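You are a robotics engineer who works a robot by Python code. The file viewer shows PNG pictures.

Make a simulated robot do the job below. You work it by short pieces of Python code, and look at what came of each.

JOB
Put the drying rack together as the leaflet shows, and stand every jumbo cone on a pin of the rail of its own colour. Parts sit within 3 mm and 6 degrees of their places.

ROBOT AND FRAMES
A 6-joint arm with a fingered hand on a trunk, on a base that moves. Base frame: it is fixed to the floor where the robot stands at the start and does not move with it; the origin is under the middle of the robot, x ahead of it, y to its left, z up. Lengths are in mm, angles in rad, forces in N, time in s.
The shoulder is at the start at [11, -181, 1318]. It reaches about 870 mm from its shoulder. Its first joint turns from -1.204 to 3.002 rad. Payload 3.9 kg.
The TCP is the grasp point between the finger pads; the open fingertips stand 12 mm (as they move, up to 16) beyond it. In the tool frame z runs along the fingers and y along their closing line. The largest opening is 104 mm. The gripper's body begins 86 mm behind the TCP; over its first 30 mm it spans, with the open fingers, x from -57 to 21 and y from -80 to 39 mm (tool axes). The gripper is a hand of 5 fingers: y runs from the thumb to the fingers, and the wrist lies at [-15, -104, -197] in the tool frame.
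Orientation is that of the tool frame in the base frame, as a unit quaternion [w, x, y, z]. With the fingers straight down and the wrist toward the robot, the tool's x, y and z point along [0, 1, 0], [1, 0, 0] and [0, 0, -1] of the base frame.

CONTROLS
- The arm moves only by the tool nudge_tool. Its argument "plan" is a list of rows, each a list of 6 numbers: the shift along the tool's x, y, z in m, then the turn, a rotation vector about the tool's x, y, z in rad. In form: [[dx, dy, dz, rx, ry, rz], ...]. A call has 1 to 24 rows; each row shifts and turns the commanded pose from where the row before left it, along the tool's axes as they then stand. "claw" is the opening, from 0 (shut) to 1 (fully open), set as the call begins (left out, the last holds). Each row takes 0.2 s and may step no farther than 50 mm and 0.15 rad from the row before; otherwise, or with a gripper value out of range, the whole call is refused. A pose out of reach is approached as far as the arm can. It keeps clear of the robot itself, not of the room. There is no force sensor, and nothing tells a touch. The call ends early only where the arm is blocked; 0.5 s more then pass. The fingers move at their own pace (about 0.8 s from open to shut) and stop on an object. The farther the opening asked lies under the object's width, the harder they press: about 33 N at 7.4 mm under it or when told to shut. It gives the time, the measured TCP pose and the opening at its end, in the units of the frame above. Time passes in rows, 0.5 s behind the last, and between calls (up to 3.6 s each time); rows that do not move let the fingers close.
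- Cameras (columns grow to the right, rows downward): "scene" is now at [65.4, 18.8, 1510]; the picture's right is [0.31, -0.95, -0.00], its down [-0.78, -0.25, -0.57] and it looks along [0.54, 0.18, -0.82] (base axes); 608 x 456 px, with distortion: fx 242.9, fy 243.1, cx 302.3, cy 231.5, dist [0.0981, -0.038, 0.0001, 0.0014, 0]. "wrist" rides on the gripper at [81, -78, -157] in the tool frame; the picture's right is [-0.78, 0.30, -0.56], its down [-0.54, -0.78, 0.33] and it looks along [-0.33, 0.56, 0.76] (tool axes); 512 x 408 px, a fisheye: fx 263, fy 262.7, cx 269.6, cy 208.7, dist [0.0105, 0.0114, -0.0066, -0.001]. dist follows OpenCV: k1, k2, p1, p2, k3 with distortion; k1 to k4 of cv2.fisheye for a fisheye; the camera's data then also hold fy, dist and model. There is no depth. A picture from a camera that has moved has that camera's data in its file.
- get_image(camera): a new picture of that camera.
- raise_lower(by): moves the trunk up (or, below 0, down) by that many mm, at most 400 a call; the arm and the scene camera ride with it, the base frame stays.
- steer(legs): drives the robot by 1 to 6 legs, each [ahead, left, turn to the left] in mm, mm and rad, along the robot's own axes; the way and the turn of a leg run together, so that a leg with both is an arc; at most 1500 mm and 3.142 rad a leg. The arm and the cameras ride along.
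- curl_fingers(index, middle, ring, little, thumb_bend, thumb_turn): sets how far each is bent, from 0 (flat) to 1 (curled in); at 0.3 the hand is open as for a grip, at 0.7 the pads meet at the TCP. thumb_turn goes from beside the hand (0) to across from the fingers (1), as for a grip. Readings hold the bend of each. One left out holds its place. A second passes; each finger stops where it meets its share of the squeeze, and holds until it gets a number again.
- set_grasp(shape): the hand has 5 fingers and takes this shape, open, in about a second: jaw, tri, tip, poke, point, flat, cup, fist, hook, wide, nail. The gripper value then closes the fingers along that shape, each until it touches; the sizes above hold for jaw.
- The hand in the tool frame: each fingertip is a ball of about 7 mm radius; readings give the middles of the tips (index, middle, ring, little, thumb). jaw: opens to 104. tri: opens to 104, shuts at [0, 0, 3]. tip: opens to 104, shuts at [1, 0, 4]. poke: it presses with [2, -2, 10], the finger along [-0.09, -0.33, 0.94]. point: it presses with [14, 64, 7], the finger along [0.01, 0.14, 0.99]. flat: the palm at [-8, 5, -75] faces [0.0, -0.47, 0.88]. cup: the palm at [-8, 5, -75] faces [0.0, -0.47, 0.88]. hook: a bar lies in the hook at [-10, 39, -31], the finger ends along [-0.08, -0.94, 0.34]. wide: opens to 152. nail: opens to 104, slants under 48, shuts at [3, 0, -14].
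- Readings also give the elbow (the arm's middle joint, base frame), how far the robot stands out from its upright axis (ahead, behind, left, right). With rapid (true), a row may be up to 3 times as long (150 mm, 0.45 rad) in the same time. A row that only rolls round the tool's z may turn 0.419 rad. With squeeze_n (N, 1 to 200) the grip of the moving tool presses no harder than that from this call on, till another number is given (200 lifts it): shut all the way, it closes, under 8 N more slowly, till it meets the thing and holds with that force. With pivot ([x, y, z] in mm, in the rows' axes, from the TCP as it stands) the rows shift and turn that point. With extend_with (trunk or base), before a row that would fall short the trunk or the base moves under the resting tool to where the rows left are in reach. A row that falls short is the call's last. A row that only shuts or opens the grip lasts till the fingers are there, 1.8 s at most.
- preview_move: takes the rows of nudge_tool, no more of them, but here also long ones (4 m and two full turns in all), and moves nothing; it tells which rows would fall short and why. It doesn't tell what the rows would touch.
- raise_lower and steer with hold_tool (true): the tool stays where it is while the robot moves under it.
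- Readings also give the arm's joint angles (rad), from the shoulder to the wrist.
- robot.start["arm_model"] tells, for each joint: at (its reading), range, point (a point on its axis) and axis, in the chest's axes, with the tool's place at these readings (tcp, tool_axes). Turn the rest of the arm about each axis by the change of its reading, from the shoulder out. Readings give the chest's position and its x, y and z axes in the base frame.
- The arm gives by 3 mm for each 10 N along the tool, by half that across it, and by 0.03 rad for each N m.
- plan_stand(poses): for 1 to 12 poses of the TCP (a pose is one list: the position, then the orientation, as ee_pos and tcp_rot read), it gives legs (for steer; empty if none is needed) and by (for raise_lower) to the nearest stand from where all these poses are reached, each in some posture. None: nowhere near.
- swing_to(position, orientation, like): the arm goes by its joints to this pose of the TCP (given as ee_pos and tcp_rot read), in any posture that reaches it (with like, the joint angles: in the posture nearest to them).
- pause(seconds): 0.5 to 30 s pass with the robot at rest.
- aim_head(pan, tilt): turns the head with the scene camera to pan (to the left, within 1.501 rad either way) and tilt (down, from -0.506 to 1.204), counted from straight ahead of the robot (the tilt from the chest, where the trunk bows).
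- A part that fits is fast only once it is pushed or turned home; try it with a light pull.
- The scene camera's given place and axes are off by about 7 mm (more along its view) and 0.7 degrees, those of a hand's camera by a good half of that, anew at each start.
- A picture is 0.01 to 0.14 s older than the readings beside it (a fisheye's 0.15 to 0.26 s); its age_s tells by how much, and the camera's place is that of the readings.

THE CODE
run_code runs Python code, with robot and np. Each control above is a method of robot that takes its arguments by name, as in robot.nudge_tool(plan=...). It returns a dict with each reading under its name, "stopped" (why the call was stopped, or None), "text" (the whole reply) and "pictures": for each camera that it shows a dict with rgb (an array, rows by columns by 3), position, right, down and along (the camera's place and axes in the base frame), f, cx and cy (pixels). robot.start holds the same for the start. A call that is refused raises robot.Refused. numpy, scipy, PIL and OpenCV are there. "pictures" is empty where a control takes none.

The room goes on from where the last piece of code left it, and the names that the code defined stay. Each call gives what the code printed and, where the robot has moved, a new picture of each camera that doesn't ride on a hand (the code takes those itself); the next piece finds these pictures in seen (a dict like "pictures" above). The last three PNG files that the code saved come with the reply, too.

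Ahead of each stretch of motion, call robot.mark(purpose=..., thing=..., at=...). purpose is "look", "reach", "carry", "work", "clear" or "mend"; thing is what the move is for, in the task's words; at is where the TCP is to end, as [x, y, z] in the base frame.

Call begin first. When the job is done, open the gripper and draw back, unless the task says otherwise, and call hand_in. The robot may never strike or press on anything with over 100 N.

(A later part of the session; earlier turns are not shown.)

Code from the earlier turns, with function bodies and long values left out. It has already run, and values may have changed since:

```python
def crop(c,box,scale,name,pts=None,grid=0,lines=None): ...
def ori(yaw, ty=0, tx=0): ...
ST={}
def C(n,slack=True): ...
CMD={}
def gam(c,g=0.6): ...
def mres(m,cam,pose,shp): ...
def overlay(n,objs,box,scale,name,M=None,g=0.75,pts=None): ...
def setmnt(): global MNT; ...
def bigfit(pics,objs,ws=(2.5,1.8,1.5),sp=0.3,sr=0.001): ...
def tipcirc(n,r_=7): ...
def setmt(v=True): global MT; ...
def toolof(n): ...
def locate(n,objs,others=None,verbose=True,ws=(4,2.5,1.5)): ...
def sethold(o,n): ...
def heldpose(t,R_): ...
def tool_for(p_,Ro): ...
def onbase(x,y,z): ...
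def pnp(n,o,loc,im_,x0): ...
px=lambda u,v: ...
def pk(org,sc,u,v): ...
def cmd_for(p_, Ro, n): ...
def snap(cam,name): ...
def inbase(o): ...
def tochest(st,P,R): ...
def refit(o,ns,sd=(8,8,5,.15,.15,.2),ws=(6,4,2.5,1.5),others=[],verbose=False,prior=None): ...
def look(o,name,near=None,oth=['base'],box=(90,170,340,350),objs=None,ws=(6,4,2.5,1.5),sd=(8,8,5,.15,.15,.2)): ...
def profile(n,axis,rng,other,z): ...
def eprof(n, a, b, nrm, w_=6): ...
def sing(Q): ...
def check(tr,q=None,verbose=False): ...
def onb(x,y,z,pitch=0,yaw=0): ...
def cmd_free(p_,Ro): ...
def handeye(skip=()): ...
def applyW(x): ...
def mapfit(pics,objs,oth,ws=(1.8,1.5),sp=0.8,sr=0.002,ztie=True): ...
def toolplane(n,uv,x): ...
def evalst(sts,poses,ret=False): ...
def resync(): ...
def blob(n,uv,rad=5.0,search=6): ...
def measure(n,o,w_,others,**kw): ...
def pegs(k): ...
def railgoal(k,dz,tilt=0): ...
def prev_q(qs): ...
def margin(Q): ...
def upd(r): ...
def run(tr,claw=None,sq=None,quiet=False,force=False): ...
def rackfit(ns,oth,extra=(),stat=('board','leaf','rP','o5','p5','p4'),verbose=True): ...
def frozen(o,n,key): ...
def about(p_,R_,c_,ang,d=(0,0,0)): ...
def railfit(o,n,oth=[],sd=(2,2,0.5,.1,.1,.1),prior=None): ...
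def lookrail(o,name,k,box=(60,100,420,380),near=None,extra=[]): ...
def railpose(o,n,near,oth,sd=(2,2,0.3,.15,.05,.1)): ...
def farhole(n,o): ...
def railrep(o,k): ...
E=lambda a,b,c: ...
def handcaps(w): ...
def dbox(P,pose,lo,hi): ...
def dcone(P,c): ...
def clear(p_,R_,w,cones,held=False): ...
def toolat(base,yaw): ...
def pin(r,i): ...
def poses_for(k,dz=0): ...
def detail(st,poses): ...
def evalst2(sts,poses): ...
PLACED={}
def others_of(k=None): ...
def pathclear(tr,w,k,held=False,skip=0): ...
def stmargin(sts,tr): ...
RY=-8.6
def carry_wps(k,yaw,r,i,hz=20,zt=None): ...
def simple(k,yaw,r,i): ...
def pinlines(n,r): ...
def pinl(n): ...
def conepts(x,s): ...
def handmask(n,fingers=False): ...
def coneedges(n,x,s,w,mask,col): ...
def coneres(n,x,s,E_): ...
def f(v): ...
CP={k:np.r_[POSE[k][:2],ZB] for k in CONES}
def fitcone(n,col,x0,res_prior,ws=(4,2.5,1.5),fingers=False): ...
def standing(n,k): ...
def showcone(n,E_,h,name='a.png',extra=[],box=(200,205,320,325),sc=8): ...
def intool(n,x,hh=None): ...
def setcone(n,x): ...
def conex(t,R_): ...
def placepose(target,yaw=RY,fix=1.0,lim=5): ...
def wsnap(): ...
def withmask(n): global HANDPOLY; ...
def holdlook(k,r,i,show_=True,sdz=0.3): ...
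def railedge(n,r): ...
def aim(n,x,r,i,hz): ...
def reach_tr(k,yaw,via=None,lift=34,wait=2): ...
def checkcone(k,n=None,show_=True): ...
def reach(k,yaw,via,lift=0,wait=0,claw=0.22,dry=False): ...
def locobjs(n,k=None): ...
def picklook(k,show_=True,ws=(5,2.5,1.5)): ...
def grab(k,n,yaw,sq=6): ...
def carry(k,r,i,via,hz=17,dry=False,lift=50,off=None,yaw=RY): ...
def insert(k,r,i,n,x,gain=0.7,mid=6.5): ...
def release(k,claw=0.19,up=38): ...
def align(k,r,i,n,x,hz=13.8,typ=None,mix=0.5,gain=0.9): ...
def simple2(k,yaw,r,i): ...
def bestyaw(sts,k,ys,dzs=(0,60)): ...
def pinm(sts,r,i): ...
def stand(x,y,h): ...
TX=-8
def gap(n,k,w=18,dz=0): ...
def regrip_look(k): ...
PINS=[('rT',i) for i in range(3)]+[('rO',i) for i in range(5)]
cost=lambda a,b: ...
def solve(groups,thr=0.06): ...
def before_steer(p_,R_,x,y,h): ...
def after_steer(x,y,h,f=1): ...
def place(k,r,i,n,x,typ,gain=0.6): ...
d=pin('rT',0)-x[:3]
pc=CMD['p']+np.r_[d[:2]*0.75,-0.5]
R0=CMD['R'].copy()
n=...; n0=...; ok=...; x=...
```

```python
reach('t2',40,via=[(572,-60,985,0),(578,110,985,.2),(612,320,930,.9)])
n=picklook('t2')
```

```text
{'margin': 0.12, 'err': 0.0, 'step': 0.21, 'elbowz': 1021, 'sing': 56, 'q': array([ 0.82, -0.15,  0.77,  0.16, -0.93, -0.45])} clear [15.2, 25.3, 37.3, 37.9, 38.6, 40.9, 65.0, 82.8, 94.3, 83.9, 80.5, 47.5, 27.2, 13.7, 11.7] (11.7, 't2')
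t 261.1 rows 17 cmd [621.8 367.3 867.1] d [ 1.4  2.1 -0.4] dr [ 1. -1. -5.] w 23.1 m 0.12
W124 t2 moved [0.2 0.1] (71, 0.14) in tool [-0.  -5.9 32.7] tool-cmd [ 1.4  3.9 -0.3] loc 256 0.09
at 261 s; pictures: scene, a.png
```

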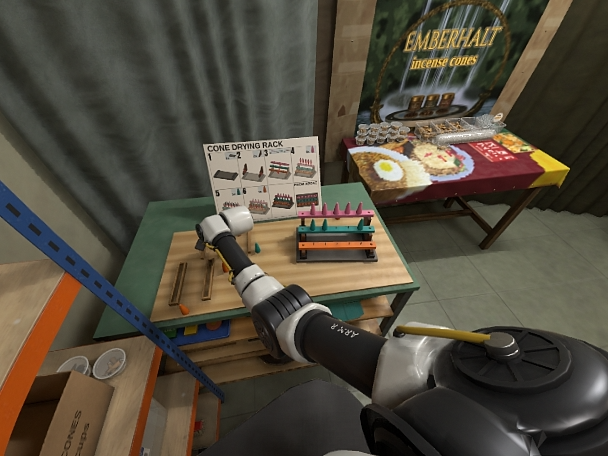

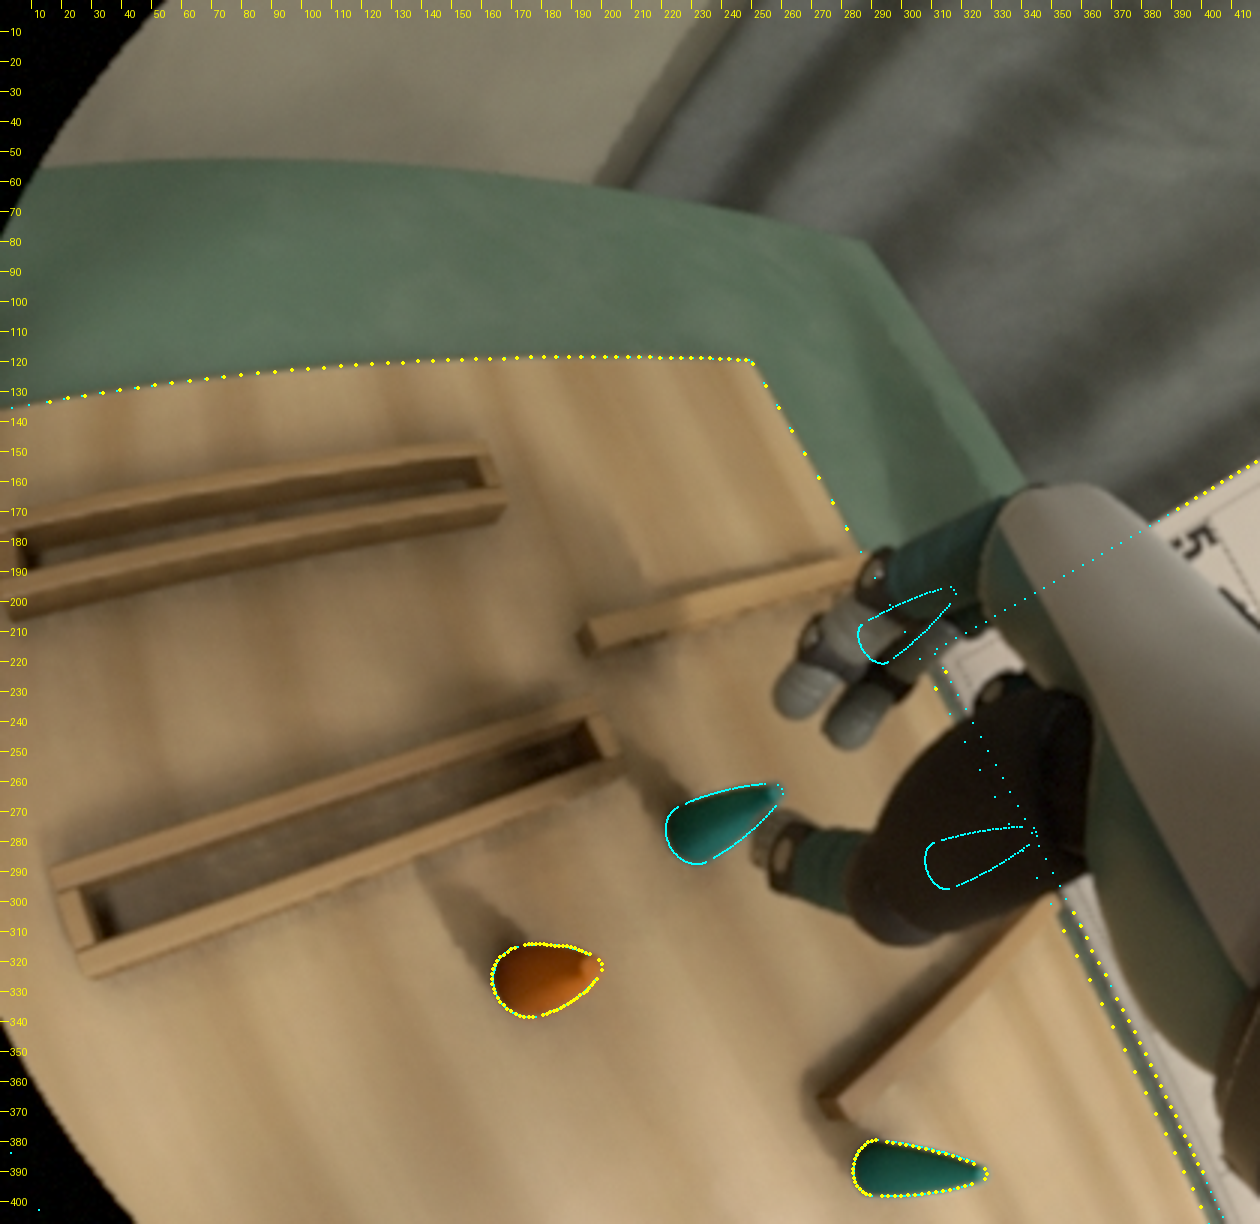

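```python
OFF0=np.array([0.7,3.2,-0.3]);OFFP=np.array([0.4,3.7,-0.2])
n=grab('t2',n,40)
if not(2<ST['grip_width']<9):raise Exception('grip?')
via=[(610,300,940,.15),(588,100,983,.92),(586,-50,983,1)]
tr=carry('t2','rT',1,via,lift=80,dry=True)
if min(pathclear(tr,7,'t2',True))[0]<7:raise Exception('tight')
carry('t2','rT',1,via,lift=80)
n,x=holdlook('t2','rT',1);print('gap when down',gap(n,'t2',8,16),gap(n,'t2',19,16))
```

```text
clear (26.4, 'o2')
t 262.1 rows 4 cmd [619.9 365.7 837.1] d [ 1.8  1.1 -0.1] dr [ 3. -2. -5.] w 23.1 m 0.14
t 263.3 w 7.4 tips [[8.4, 12.4, 4.1], [-8.8, 6.8, 3.6], [-25.1, -7.2, -54.9], [-37.7, -10.0, -61.7], [-0.7, -14.3, 4.2]] d [ 1.6  1.  -0.1]
W125 shift [-0.4 -0.3  0.1] tilt [ 0.8 -0.5] (80, 0.12) grip pt [1.7 1.3 3.5] foot [ 1.8 -1.9 28.3] tool-cmd [ 1.6  1.7 -0.2]
{'margin': 0.13, 'err': 0.0, 'step': 0.19, 'elbowz': 1020, 'sing': 56, 'q': array([ 0.14,  0.76,  1.69,  0.45, -1.18,  0.49])} clear [31.3, 39.5, 53.0, 62.3, 72.2, 64.4, 68.1, 84.8, 61.0, 47.0, 22.1, 17.6, 20.2, 30.3, 19.5, 15.1, 12.1] (12.1, 'rT')
{'margin': 0.13, 'err': 0.0, 'step': 0.19, 'elbowz': 1020, 'sing': 56, 'q': array([ 0.14,  0.76,  1.69,  0.45, -1.18,  0.49])} clear [31.3, 39.5, 53.0, 62.3, 72.2, 64.4, 68.1, 84.8, 61.0, 47.0, 22.1, 17.6, 20.2, 30.3, 19.5, 15.1, 12.1] (12.1, 'rT')
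t 267.6 rows 19 cmd [592.6 -75.3 940.6] d [ 0.4  2.4 -1.2] dr [ 0. -2. -5.] w 2.8 m 0.13
W126 foot-pin [ 0.2  1.1 16. ] tilt [-0.7  1.1] (80, 0.12) foot in tool [ 3.  -2.1 28.3] tool-cmd [ 0.6  3.5 -1.1] rail [601.283 -30.704  -0.159] w 2.8
gap when down (11.3, 'p4') (7.8, 'rP')
at 268 s; pictures: scene, b.png, a.png
```

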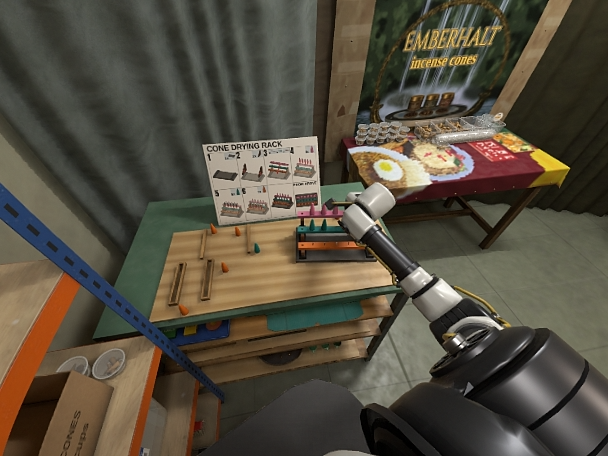

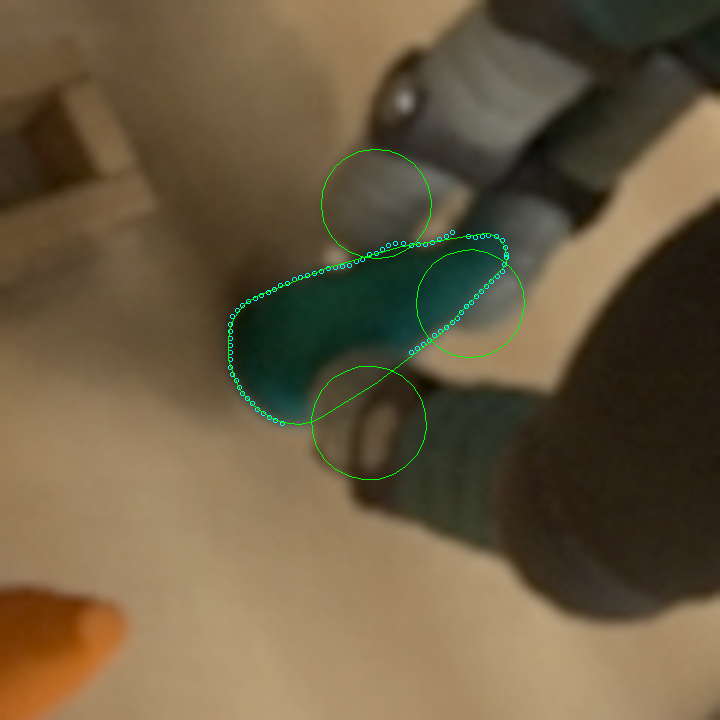

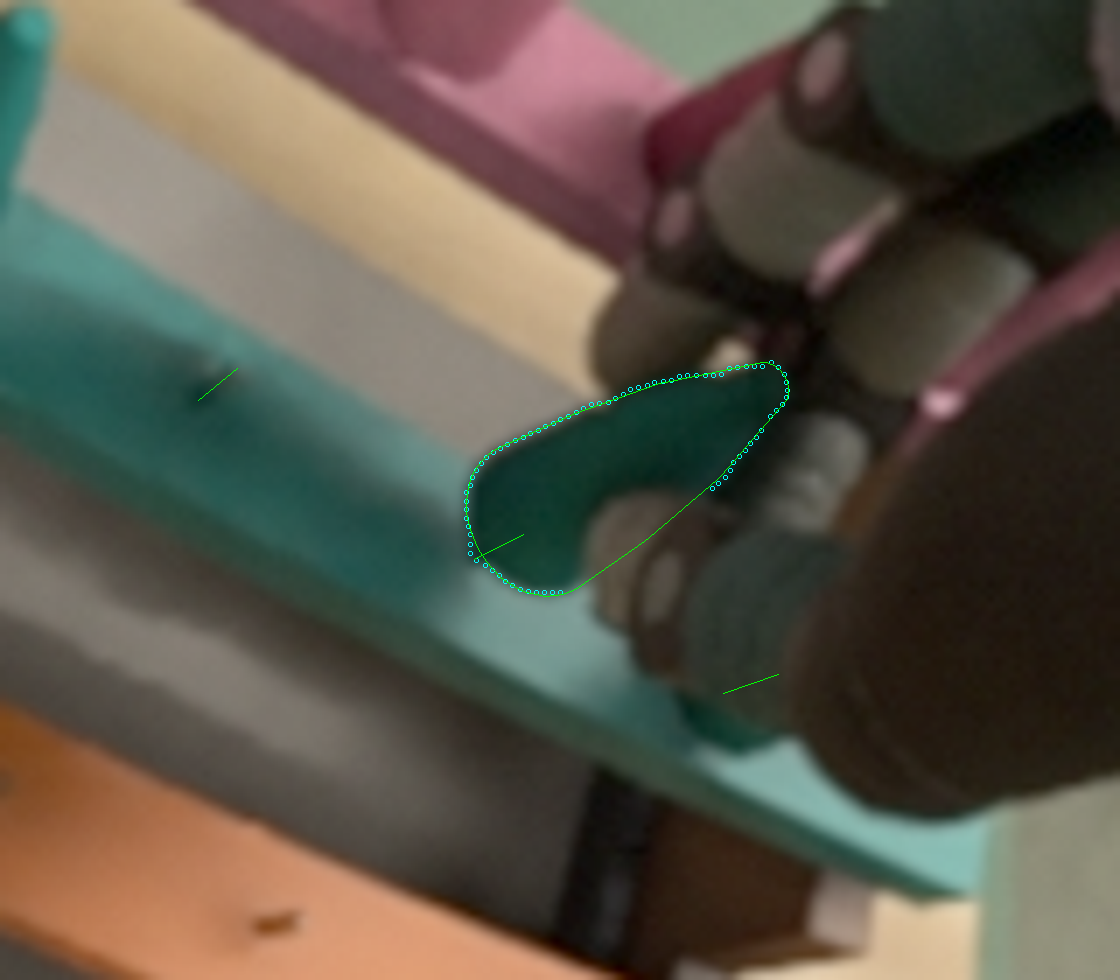

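```python
print(ST['fingertips'])
n,x,ok=insert('t2','rT',1,n,x,gain=0.9);print(ok)
if ok:
    print('gap',gap(n,'t2',19));n0=release('t2',claw=0.18);crop(gam(C(n0),.7),(60,100,400,380),4,'c.png')
```

```text
[[9.3, 10.3, 3.9], [-9.6, -0.6, 2.4], [-25.8, -5.4, -64.7], [-37.0, -6.3, -69.6], [-0.3, -11.0, 2.7]]
t 268.9 rows 6 cmd [592.3 -76.2 931.1] d [ 1.7  2.6 -0.2] dr [ 0. -2. -5.] w 3.4 m 0.8
W127 foot-pin [0.1 1.4 7. ] tilt [-0.9 -0.2] (70, 0.15) foot in tool [ 2.7 -1.8 28.6] tool-cmd [ 0.6  5.1 -0.4] rail [601.272 -30.722  -0.16 ] w 3.4
  in-hand shift 0.5 turn 1.2
t 269.8 rows 4 cmd [592.2 -76.6 923.6] d [0.3 3.  0. ] dr [ 2. -4. -5.] w 3.4 m 0.78
W128 foot-pin [-0.4  1.2  0.8] tilt [1.4 0.6] (75, 0.11) foot in tool [ 3.5 -2.2 28.3] tool-cmd [0.5 4.6 0.7] rail [601.261 -30.705  -0.16 ] w 3.4
True
gap (8.7, 'rP')
t 271.3 rows 5 cmd [592.2 -76.6 961.6] d [-0.7  2.   0.1] dr [ 0. -2. -5.] w 20.0 m 0.78
W129 t2 on rT 1 [0.  0.6 0. ] [ 0.6 -0. ] (83, 0.16)
at 271 s; pictures: scene, a.png, c.png
```

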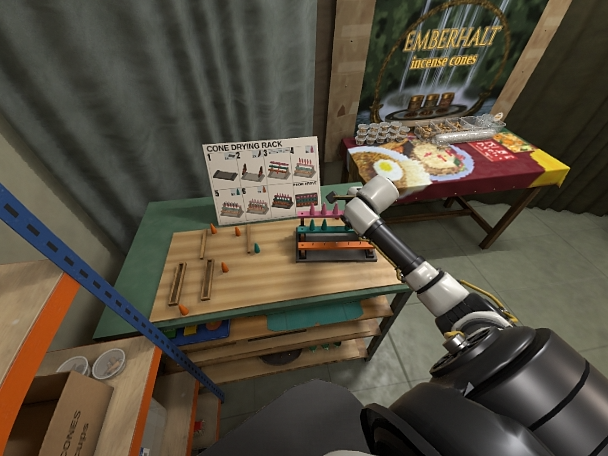

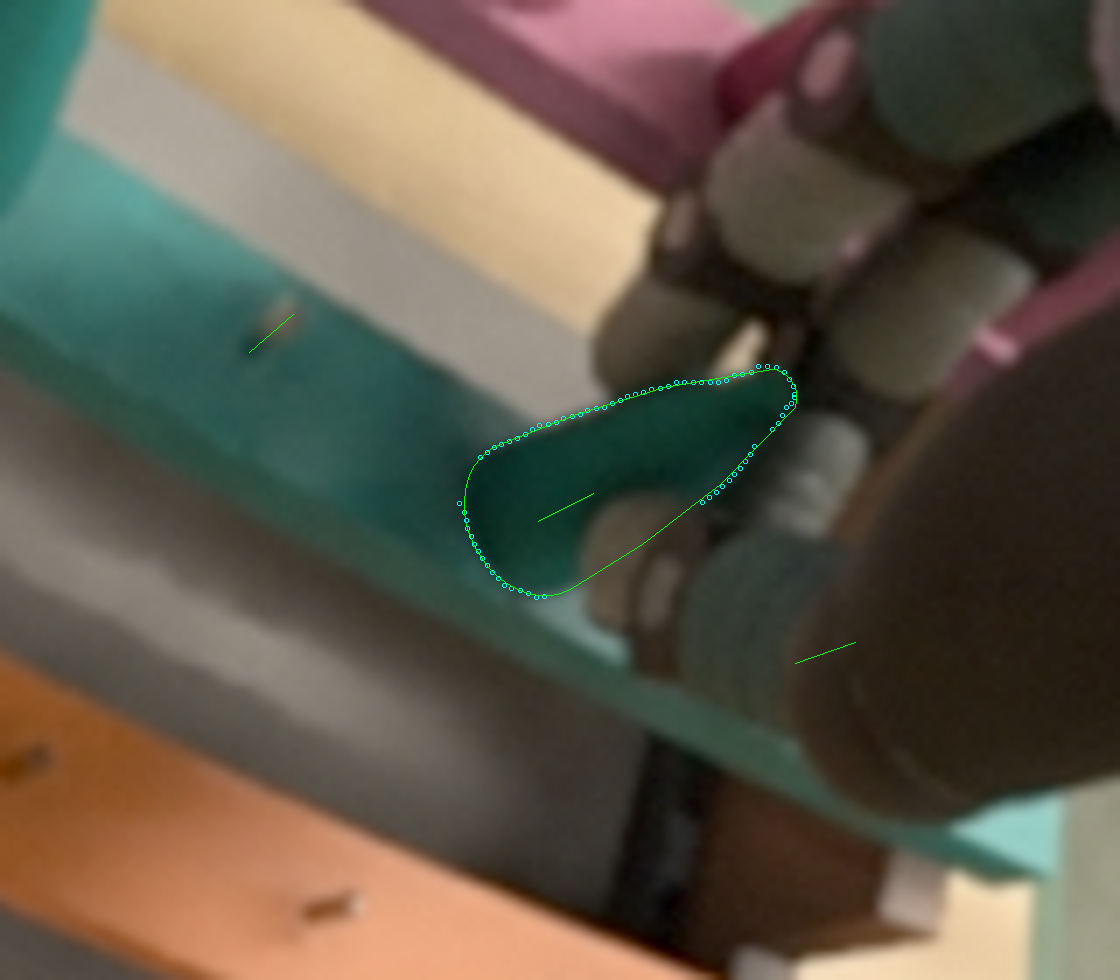

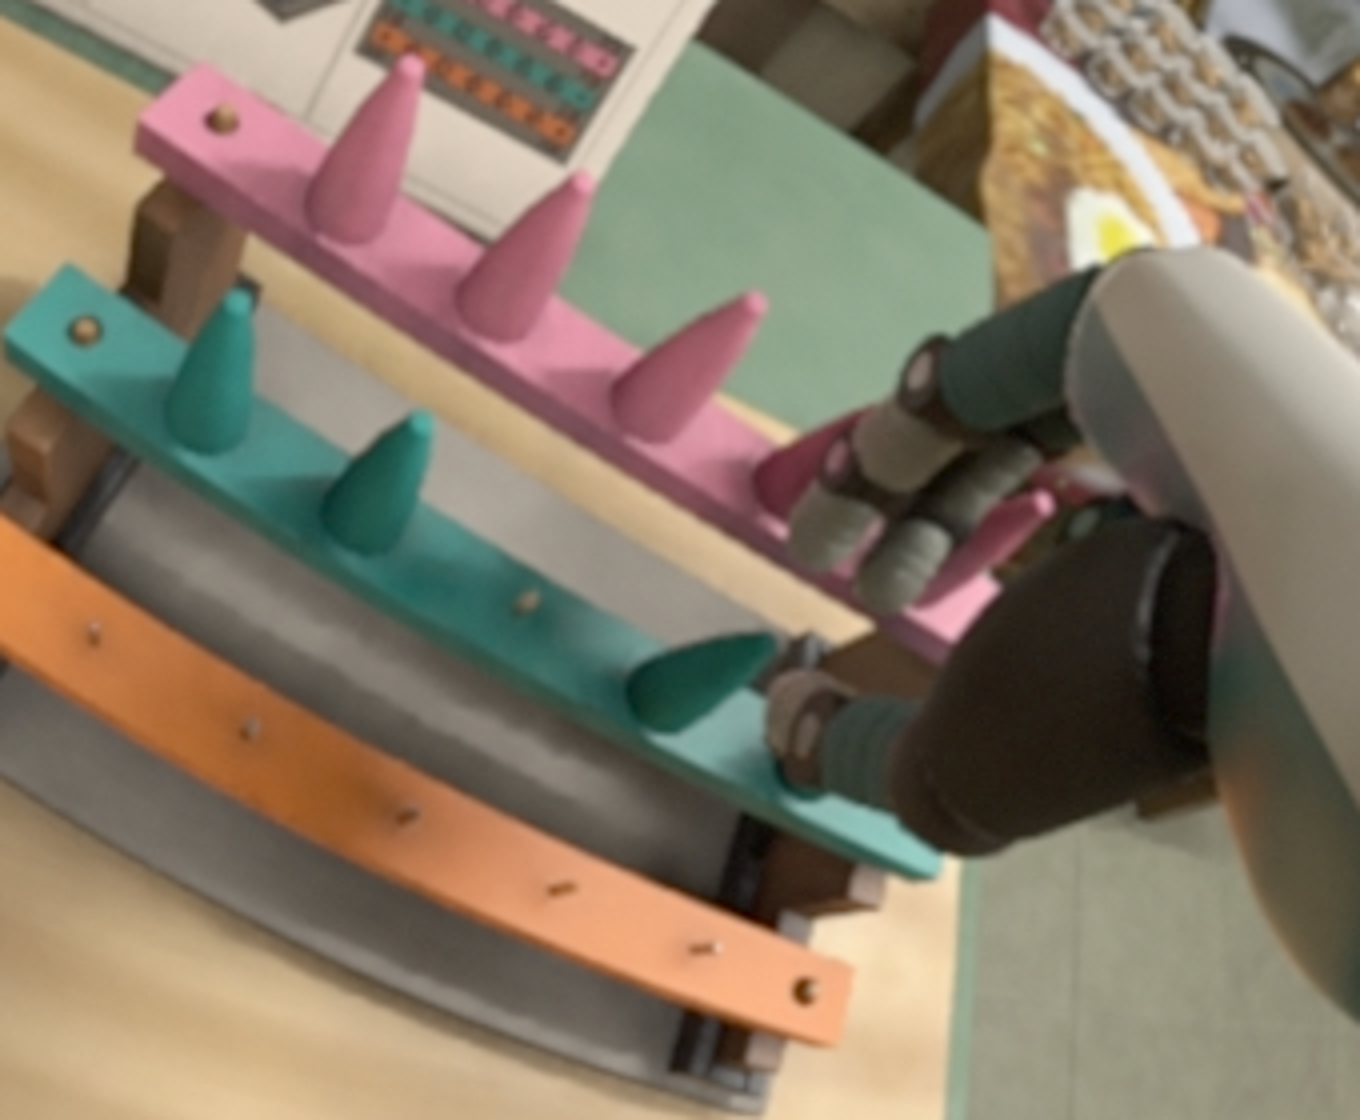

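```python
OFF0=np.array([0.9,3.0,-0.3]);OFFP=np.array([0.4,4.0,-0.3])
reach('t5',12,via=[(578,-25,980,0),(584,110,980,.3),(612,220,935,.9)])
n=picklook('t5',show_=False)
n=grab('t5',n,12)
if not(2<ST['grip_width']<9):raise Exception('grip?')
via=[(606,190,955,.3),(592,85,983,.92),(594,-20,983,1)]
tr=carry('t5','rT',2,via,lift=70,dry=True)
if min(pathclear(tr,7,'t5',True))[0]<7:raise Exception('tight')
carry('t5','rT',2,via,lift=70)
n,x=holdlook('t5','rT',2);print('gap when down',gap(n,'t5',8,16),gap(n,'t5',19,16))
```

```text
{'margin': 0.14, 'err': 0.0, 'step': 0.19, 'elbowz': 1018, 'sing': 68, 'q': array([ 0.54, -0.06,  1.21, -0.11, -1.04,  0.05])} clear [16.5, 22.8, 32.5, 32.5, 33.4, 49.9, 64.0, 85.3, 53.6, 27.1, 14.5, 11.8] (11.8, 't5')
t 274.4 rows 14 cmd [617.  244.  867.1] d [ 0.1  2.2 -1.8] dr [-2.  4.  2.] w 23.8 m 0.14
W130 t5 moved [-0.2  0. ] (76, 0.11) in tool [ 0.3 -1.8 32.4] tool-cmd [ 0.   2.6 -1.2] loc 543 0.24
clear (79.4, 'o4')
t 275.4 rows 4 cmd [617.3 244.2 837.6] d [ 0.5  1.6 -1.3] dr [-2.  4.  2.] w 23.8 m 0.14
t 277.0 w 5.6 tips [[8.5, 7.9, 3.8], [-8.8, 8.2, 4.3], [-24.6, -6.6, -59.7], [-35.5, -7.9, -65.4], [-1.0, -11.6, 2.9]] d [ 0.3  1.9 -1.1]
W131 shift [1.3 0.2 0.3] tilt [ 0.7 -1.7] (74, 0.15) grip pt [-0.4  1.7  3.2] foot [-0.2 -0.8 28.1] tool-cmd [ 0.5  2.9 -0.9]
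{'margin': 0.14, 'err': 0.0, 'step': 0.23, 'elbowz': 1024, 'sing': 77, 'q': array([ 0.25,  0.61,  1.67,  0.33, -1.3 ,  0.43])} clear [86.6, 90.1, 98.6, 97.7, 88.2, 64.1, 50.2, 31.8, 17.9, 13.6, 15.9, 18.5, 14.7, 12.0] (12.0, 'rT')
{'margin': 0.14, 'err': 0.0, 'step': 0.23, 'elbowz': 1024, 'sing': 77, 'q': array([ 0.25,  0.61,  1.67,  0.33, -1.3 ,  0.43])} clear [86.6, 90.1, 98.6, 97.7, 88.2, 64.1, 50.2, 31.8, 17.9, 13.6, 15.9, 18.5, 14.7, 12.0] (12.0, 'rT')
t 280.3 rows 16 cmd [598.9 -34.  940.5] d [0.8 1.8 0.7] dr [ 2. -0.  1.] w 5.2 m 0.14
W132 foot-pin [-0.9 -0.5 17. ] tilt [ 0.7 -0.3] (71, 0.13) foot in tool [ 0.3 -1.1 28.1] tool-cmd [-0.3  2.9 -0.2] rail [601.381 -30.843  -0.158] w 5.2
gap when down (11.3, 'p3') (8.0, 'rP')
at 280 s; pictures: scene, b.png, a.png
```

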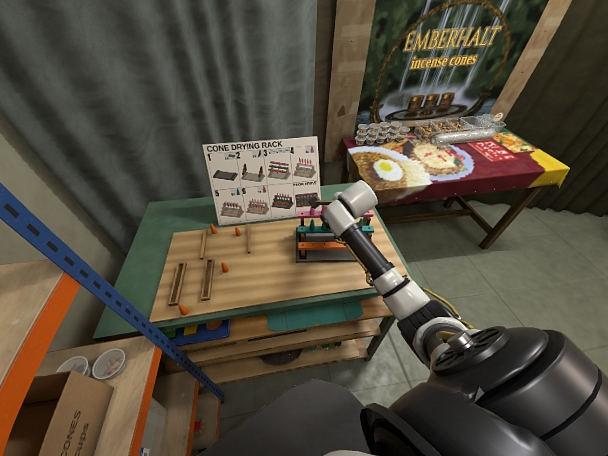

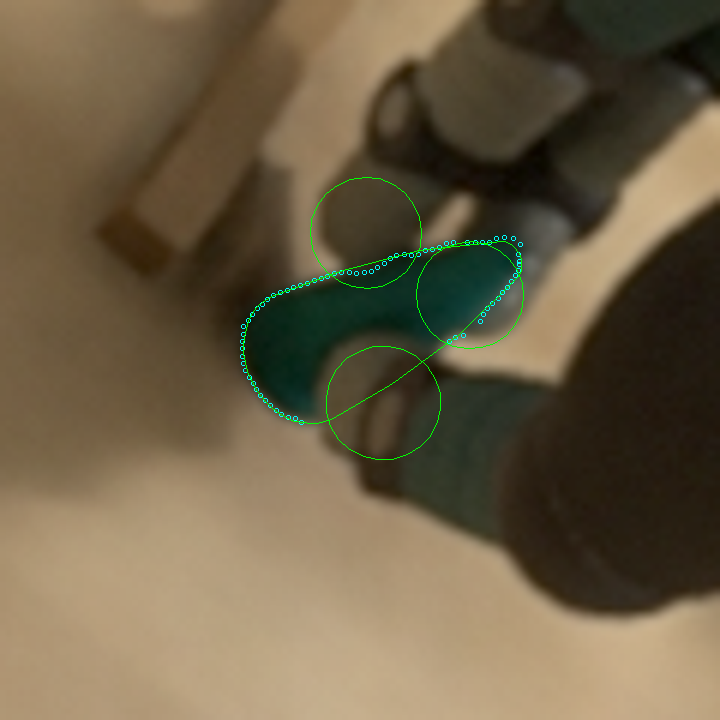

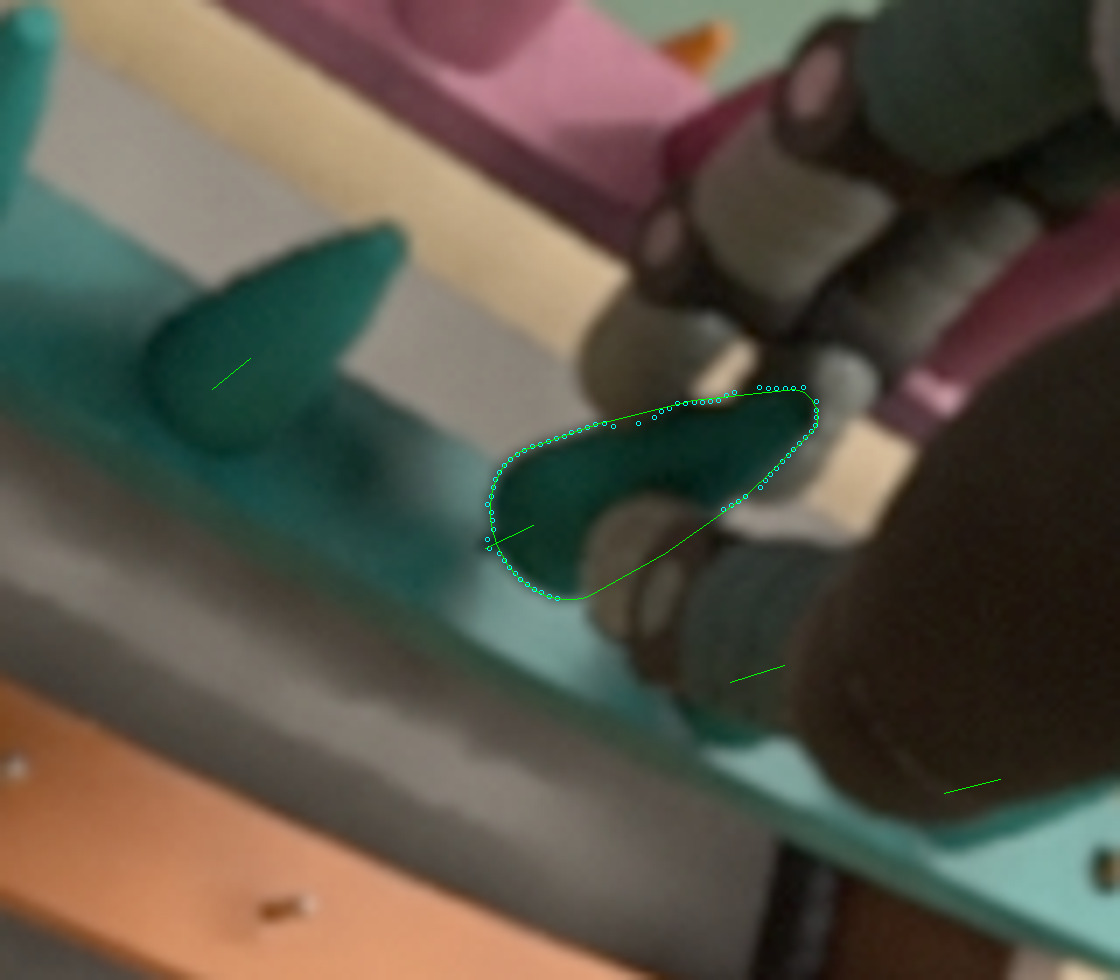

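```python
n,x,ok=insert('t5','rT',2,n,x,gain=0.45);print(ok)
if ok:
    print('gap',gap(n,'t5',19));n0=release('t5',claw=0.18);crop(gam(C(n0),.7),(60,100,400,380),4,'c.png')
st_now=np.r_[ST['robot x, y, heading'],1303]
sts=[tuple(st_now)]+[(st_now[0],st_now[1],h,1303) for h in np.arange(0.45,0.9,0.05)]+[(x,y,h,1303) for x in(-15,10,35,60,85) for y in(-40,-10,20,50,80,120,160,200) for h in np.round(np.arange(0.3,0.95,0.06),3)]
YS=dict(o1=(60,75,90,105),o2=(30,45,60,75,90),o3=(0,15,30,45,60),o4=(0,15,30,45),o5=(75,82,90))
B={k:bestyaw(sts,k,YS[k],dzs=(0,45)) for k in YS};Pm={q:pinm(sts,*q) for q in PINS[3:]}
Pm={q:np.minimum(Pm[q],evalst2(sts,[('',toolat(pin(*q)+[0,0,55],RY)[0],[ori(RY,0,TX)])])[:,0]+0.06) for q in PINS[3:]}
SA=np.array(sts);CM=cost(SA,SA)
for thr in(0.06,0.1,0.14):solve([(['o1','o2','o3','o4','o5'],PINS[3:])],thr)
for y in(70,75,80,85,90):print(y,clear(*toolat(CP['o5'],y),22,others_of('o5')),min(clear(*toolat(CP['o5']+[0,0,dz],y),22,others_of('o5')) for dz in range(0,150,10)))
```

```text
t 281.6 rows 6 cmd [599.3 -33.8 929.9] d [ 1.3 -0.2 -1.1] dr [ 2. -0.  1.] w 3.4 m 0.7
W133 foot-pin [0.7 0.  5.5] tilt [ 1.7 -0.8] (54, 0.19) foot in tool [ 0.8 -1.  28.5] tool-cmd [ 0.7  2.6 -0.9] rail [601.419 -30.861  -0.157] w 3.4
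  in-hand shift 0.6 turn 1.1
t 282.7 rows 4 cmd [599.1 -33.8 923.8] d [1.8 0.8 0.9] dr [ 2. -3.  1.] w 3.4 m 0.69
W134 foot-pin [0.3 0.1 0.7] tilt [ 0.1 -0.5] (59, 0.12) foot in tool [-0.2 -0.8 28.5] tool-cmd [0.5 3.5 0.5] rail [601.579 -31.037  -0.156] w 3.4
True
gap (7.4, 'rP')
t 284.3 rows 5 cmd [599.1 -33.8 961.8] d [-0.6  2.6  0.3] dr [ 2. -0.  1.] w 17.6 m 0.66
W135 t5 on rT 2 [ 0.4 -0.2  0.1] [-0.  -0.3] (77, 0.11)
4.0839706574164865
o2 [-39.4   200.3     0.381] 0.16 75 -> ('rO', 0) [-39.4   200.3     0.381] 0.13
o1 [-39.4  200.3    0.65] 0.1 105 -> ('rO', 3) [ 85.   120.     0.66] 0.08
o3 [ 85.   120.     0.66] 0.16 30 -> ('rO', 4) [ 85.   120.     0.66] 0.21
o4 [ 85.   120.     0.66] 0.26 45 -> ('rO', 1) [85.   80.    0.54] 0.1
o5 [85.   80.    0.54] 0.16 75 -> ('rO', 2) [85.   80.    0.54] 0.18
4.1187621729846615
o2 [-39.4   200.3     0.381] 0.16 75 -> ('rO', 0) [-39.4   200.3     0.381] 0.13
o1 [-39.4  200.3    0.65] 0.1 105 -> ('rO', 3) [ 85.   160.     0.54] 0.11
o3 [ 85.   160.     0.54] 0.12 30 -> ('rO', 4) [ 85.   160.     0.54] 0.22
o4 [ 85.   160.     0.54] 0.21 45 -> ('rO', 1) [85.   80.    0.54] 0.1
o5 [85.   80.    0.54] 0.16 75 -> ('rO', 2) [85.   80.    0.54] 0.18
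5.214587969300349
o2 [-39.4   200.3     0.381] 0.16 75 -> ('rO', 1) [-39.4   200.3     0.381] 0.28
o1 [-39.4 200.3   0.7] 0.15 105 -> ('rO', 4) [ 85.   120.     0.66] 0.21
o3 [ 85.   120.     0.66] 0.16 30 -> ('rO', 2) [60.  80.   0.6] 0.18
o4 [60.  80.   0.6] 0.23 45 -> ('rO', 3) [60.  80.   0.6] 0.16
o5 [ 60.  -10.    0.6] 0.16 75 -> ('rO', 0) [ 60.  -10.    0.6] 0.21
70 (12.8, 'p5') (12.8, 'p5')
75 (20.4, 'p5') (20.4, 'p5')
80 (28.4, 'p5') (28.4, 'p5')
85 (36.8, 'p5') (36.8, 'p5')
90 (40.6, 'rP') (40.6, 'rP')
at 284 s; pictures: scene, a.png, c.png
```

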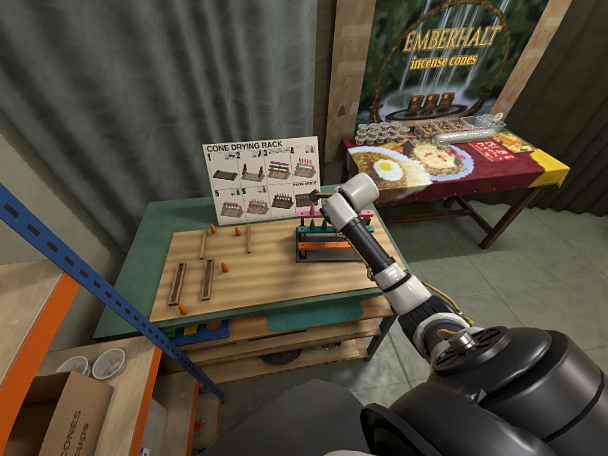

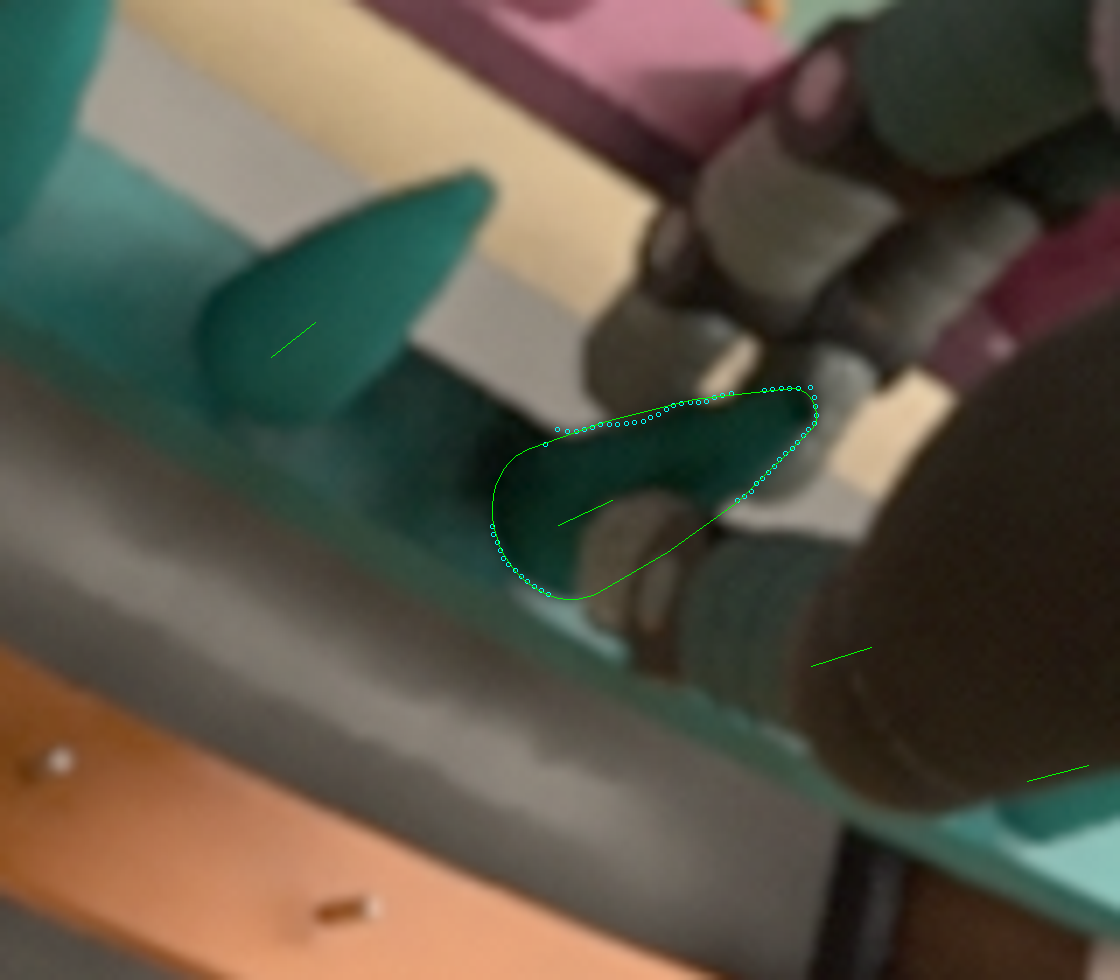

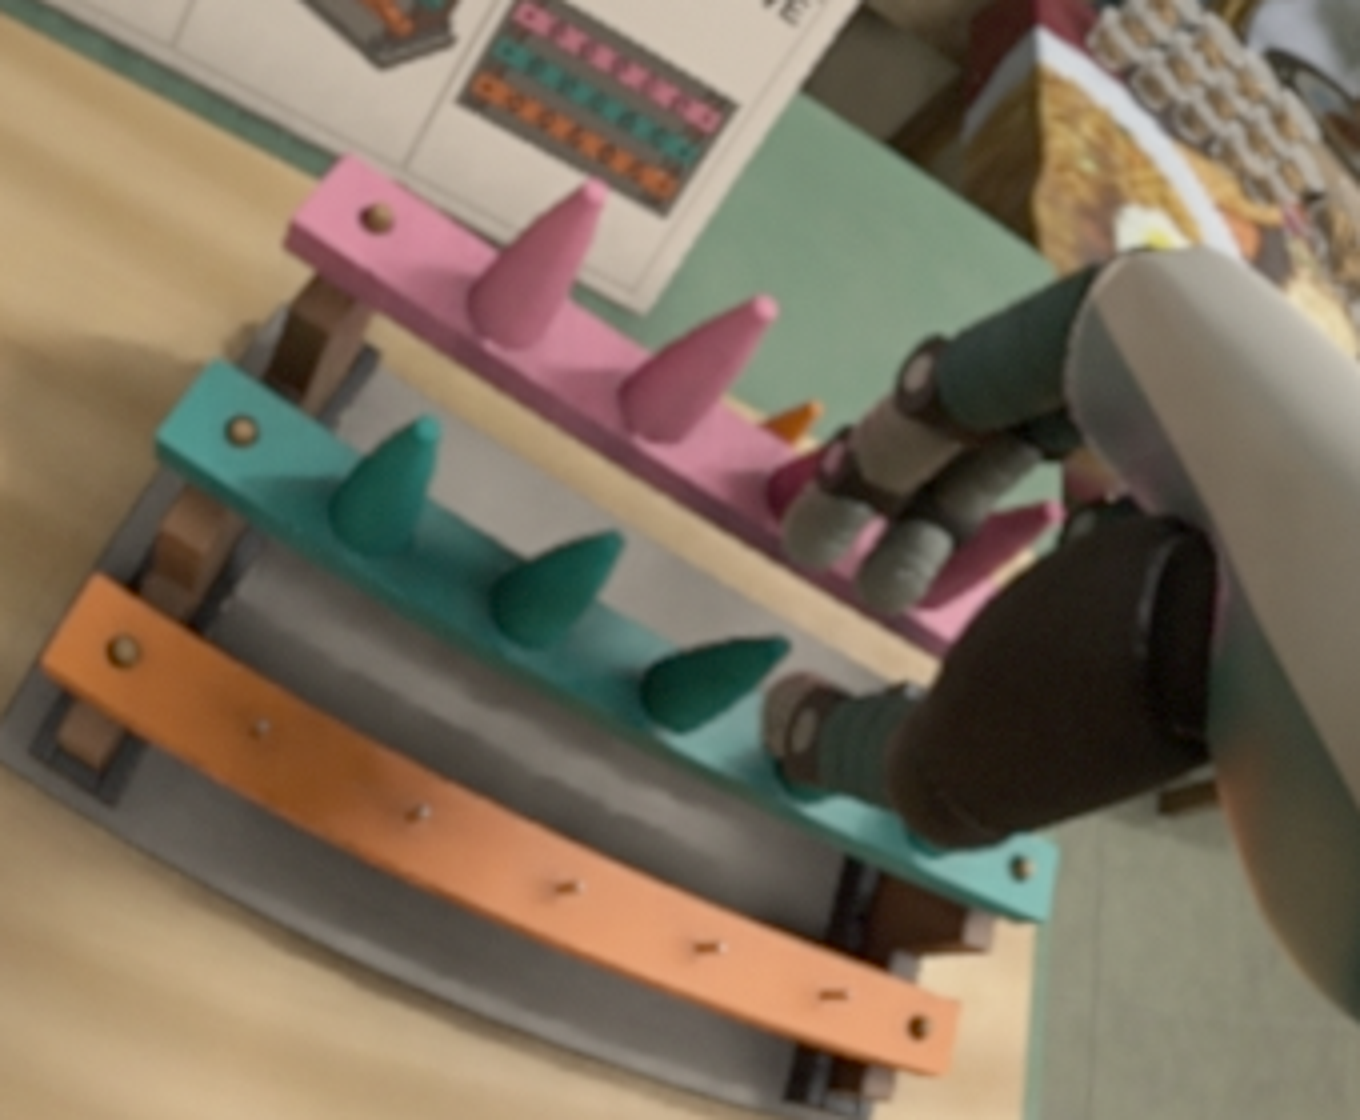

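```python
OFF0=np.array([0.6,2.6,-0.6])
via=[(584,15,980,0),(578,120,980,.2),(560,310,925,.9)]
for y in(60,70,80):tr=reach('o2',y,via=via,dry=True);print(check([toolat(CP['o2'],y)],q=check(tr)['q']))
reach('o2',70,via=via)
n=picklook('o2')
```

```text
{'margin': 0.09, 'err': 0.0, 'step': 0.17, 'elbowz': 1018, 'sing': 80, 'q': array([ 0.62, -0.13,  1.17,  0.36, -1.26, -0.8 ])} clear [15.1, 23.2, 28.6, 33.1, 51.9, 76.0, 89.5, 109.2, 125.9, 99.0, 74.8, 46.3, 27.2, 14.7, 11.9] (11.9, 'o2')
{'margin': 0.1, 'err': 0.0, 'step': 0.11, 'elbowz': 1054, 'sing': 84, 'q': array([ 0.62, -0.13,  1.06,  0.38, -1.16, -0.84])}
{'margin': 0.15, 'err': 0.0, 'step': 0.17, 'elbowz': 1019, 'sing': 80, 'q': array([ 0.68, -0.1 ,  1.08,  0.48, -1.32, -0.97])} clear [15.3, 23.6, 29.3, 34.4, 59.5, 79.9, 93.3, 110.7, 124.7, 99.1, 76.7, 49.0, 28.1, 15.0, 12.0] (12.0, 'o2')
{'margin': 0.15, 'err': 0.0, 'step': 0.13, 'elbowz': 1069, 'sing': 69, 'q': array([ 0.7 , -0.1 ,  0.95,  0.5 , -1.23, -1.02])}
{'margin': 0.2, 'err': 0.0, 'step': 0.17, 'elbowz': 1020, 'sing': 64, 'q': array([ 0.76, -0.07,  0.95,  0.57, -1.38, -1.15])} clear [15.2, 23.6, 29.2, 34.2, 58.5, 78.5, 90.1, 103.9, 116.9, 115.4, 93.8, 74.9, 48.6, 28.1, 15.0, 12.1] (12.1, 'o2')
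{'margin': 0.21, 'err': 0.0, 'step': 0.16, 'elbowz': 1092, 'sing': 50, 'q': array([ 0.79, -0.07,  0.79,  0.59, -1.28, -1.22])}
{'margin': 0.15, 'err': 0.0, 'step': 0.17, 'elbowz': 1019, 'sing': 80, 'q': array([ 0.68, -0.1 ,  1.08,  0.48, -1.32, -0.97])} clear [15.3, 23.6, 29.3, 34.4, 59.5, 79.9, 93.3, 110.7, 124.7, 99.1, 76.7, 49.0, 28.1, 15.0, 12.0] (12.0, 'o2')
t 287.8 rows 17 cmd [554.  350.8 867.4] d [ 1.5  2.3 -0.1] dr [1. 0. 0.] w 20.5 m 0.15
W136 o2 moved [-0. -0.] (82, 0.1) in tool [ 1.3 -1.7 32.8] tool-cmd [ 1.4  1.1 -1.2] loc 185 0.09
at 288 s; pictures: scene, a.png
```

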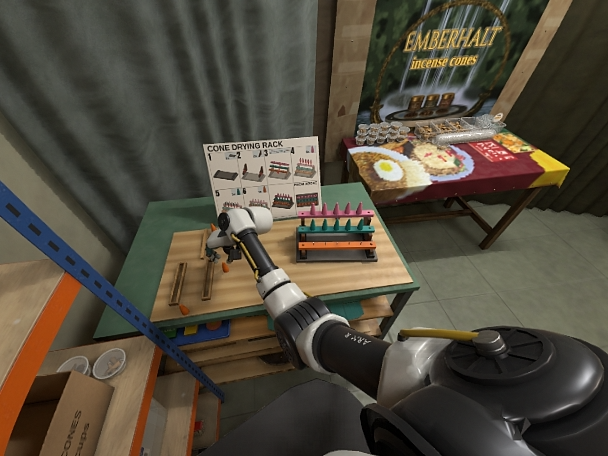

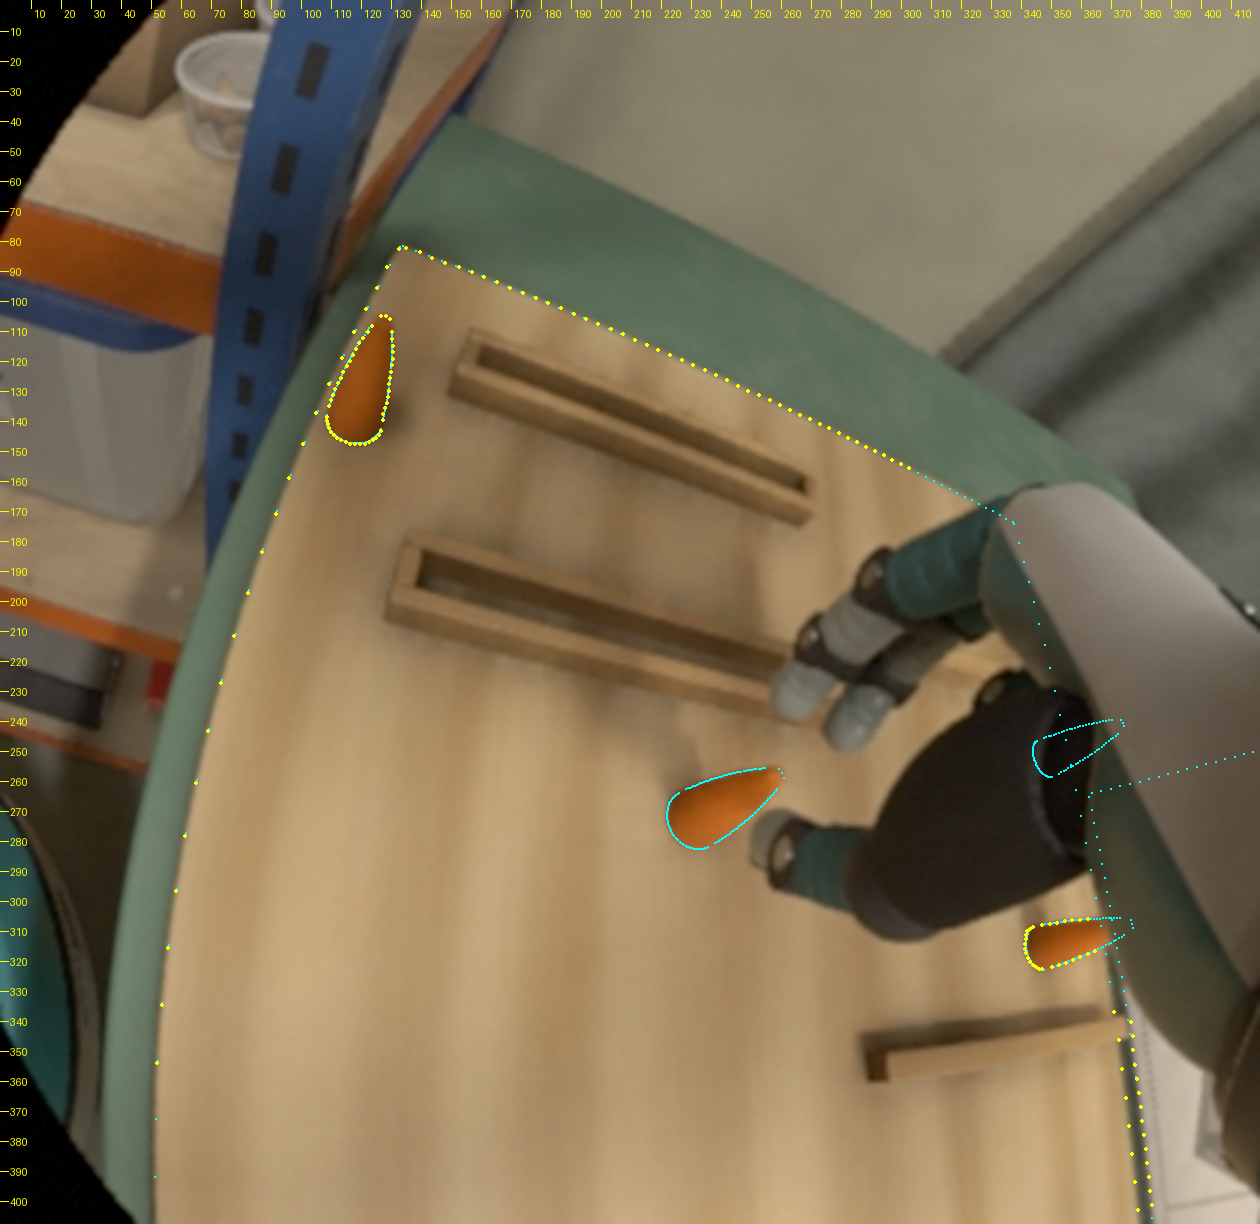

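```python
OFF0=np.array([1.0,1.8,-0.8]);OFFP=np.array([0.3,3.8,-0.3])
n=grab('o2',n,70)
if not(2<ST['grip_width']<9):raise Exception('grip?')
via=[(552,260,915,.25),(546,95,928,.9),(534,-70,927,1)]
tr=carry('o2','rO',0,via,lift=60,dry=True)
if min(pathclear(tr,7,'o2',True))[0]<7:raise Exception('tight')
carry('o2','rO',0,via,lift=60)
n,x=holdlook('o2','rO',0);print('gap when down',gap(n,'o2',8,16),gap(n,'o2',19,16))
```

```text
clear (115.5, 'o4')
t 289.1 rows 4 cmd [553.3 352.  837.8] d [ 1.3  3.  -0.4] dr [-2. -2.  0.] w 20.5 m 0.15
t 290.4 w 5.8 tips [[9.0, 9.1, 4.1], [-8.4, 10.8, 4.5], [-25.2, -7.0, -59.2], [-36.0, -8.4, -64.7], [-0.4, -10.5, 3.0]] d [ 1.1  3.3 -0.3]
W137 shift [2.9 1.6 0.2] tilt [-0.1 -1.5] (72, 0.12) grip pt [-1.8  3.   3.3] foot [-2.4 -0.3 28.1] tool-cmd [ 1.2  2.1 -1.2]
{'margin': 0.15, 'err': 0.0, 'step': 0.19, 'elbowz': 995, 'sing': 41, 'q': array([-0.24,  1.01,  1.82,  0.5 , -0.91,  0.78])} clear [117.2, 123.5, 134.1, 144.3, 144.0, 125.3, 106.5, 82.4, 59.9, 40.9, 31.0, 30.7, 29.9, 29.0, 28.5, 28.2, 21.8, 14.9, 11.9] (11.9, 'rO')
{'margin': 0.15, 'err': 0.0, 'step': 0.19, 'elbowz': 995, 'sing': 41, 'q': array([-0.24,  1.01,  1.82,  0.5 , -0.91,  0.78])} clear [117.2, 123.5, 134.1, 144.3, 144.0, 125.3, 106.5, 82.4, 59.9, 40.9, 31.0, 30.7, 29.9, 29.0, 28.5, 28.2, 21.8, 14.9, 11.9] (11.9, 'rO')
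t 294.8 rows 21 cmd [ 539.4 -104.8  910.6] d [ 0.1  1.  -0.3] dr [ 0. -2. -0.] w 4.8 m 0.15
W138 foot-pin [-0.3 -0.9 17.2] tilt [-1.1 -1.8] (63, 0.13) foot in tool [-2.8  0.1 28.1] tool-cmd [-0.6  3.4 -0.1] rail [554.892 -24.193  -0.151] w 4.8
gap when down (15.0, 't3') (11.0, 'rT')
at 295 s; pictures: scene, b.png, a.png
```

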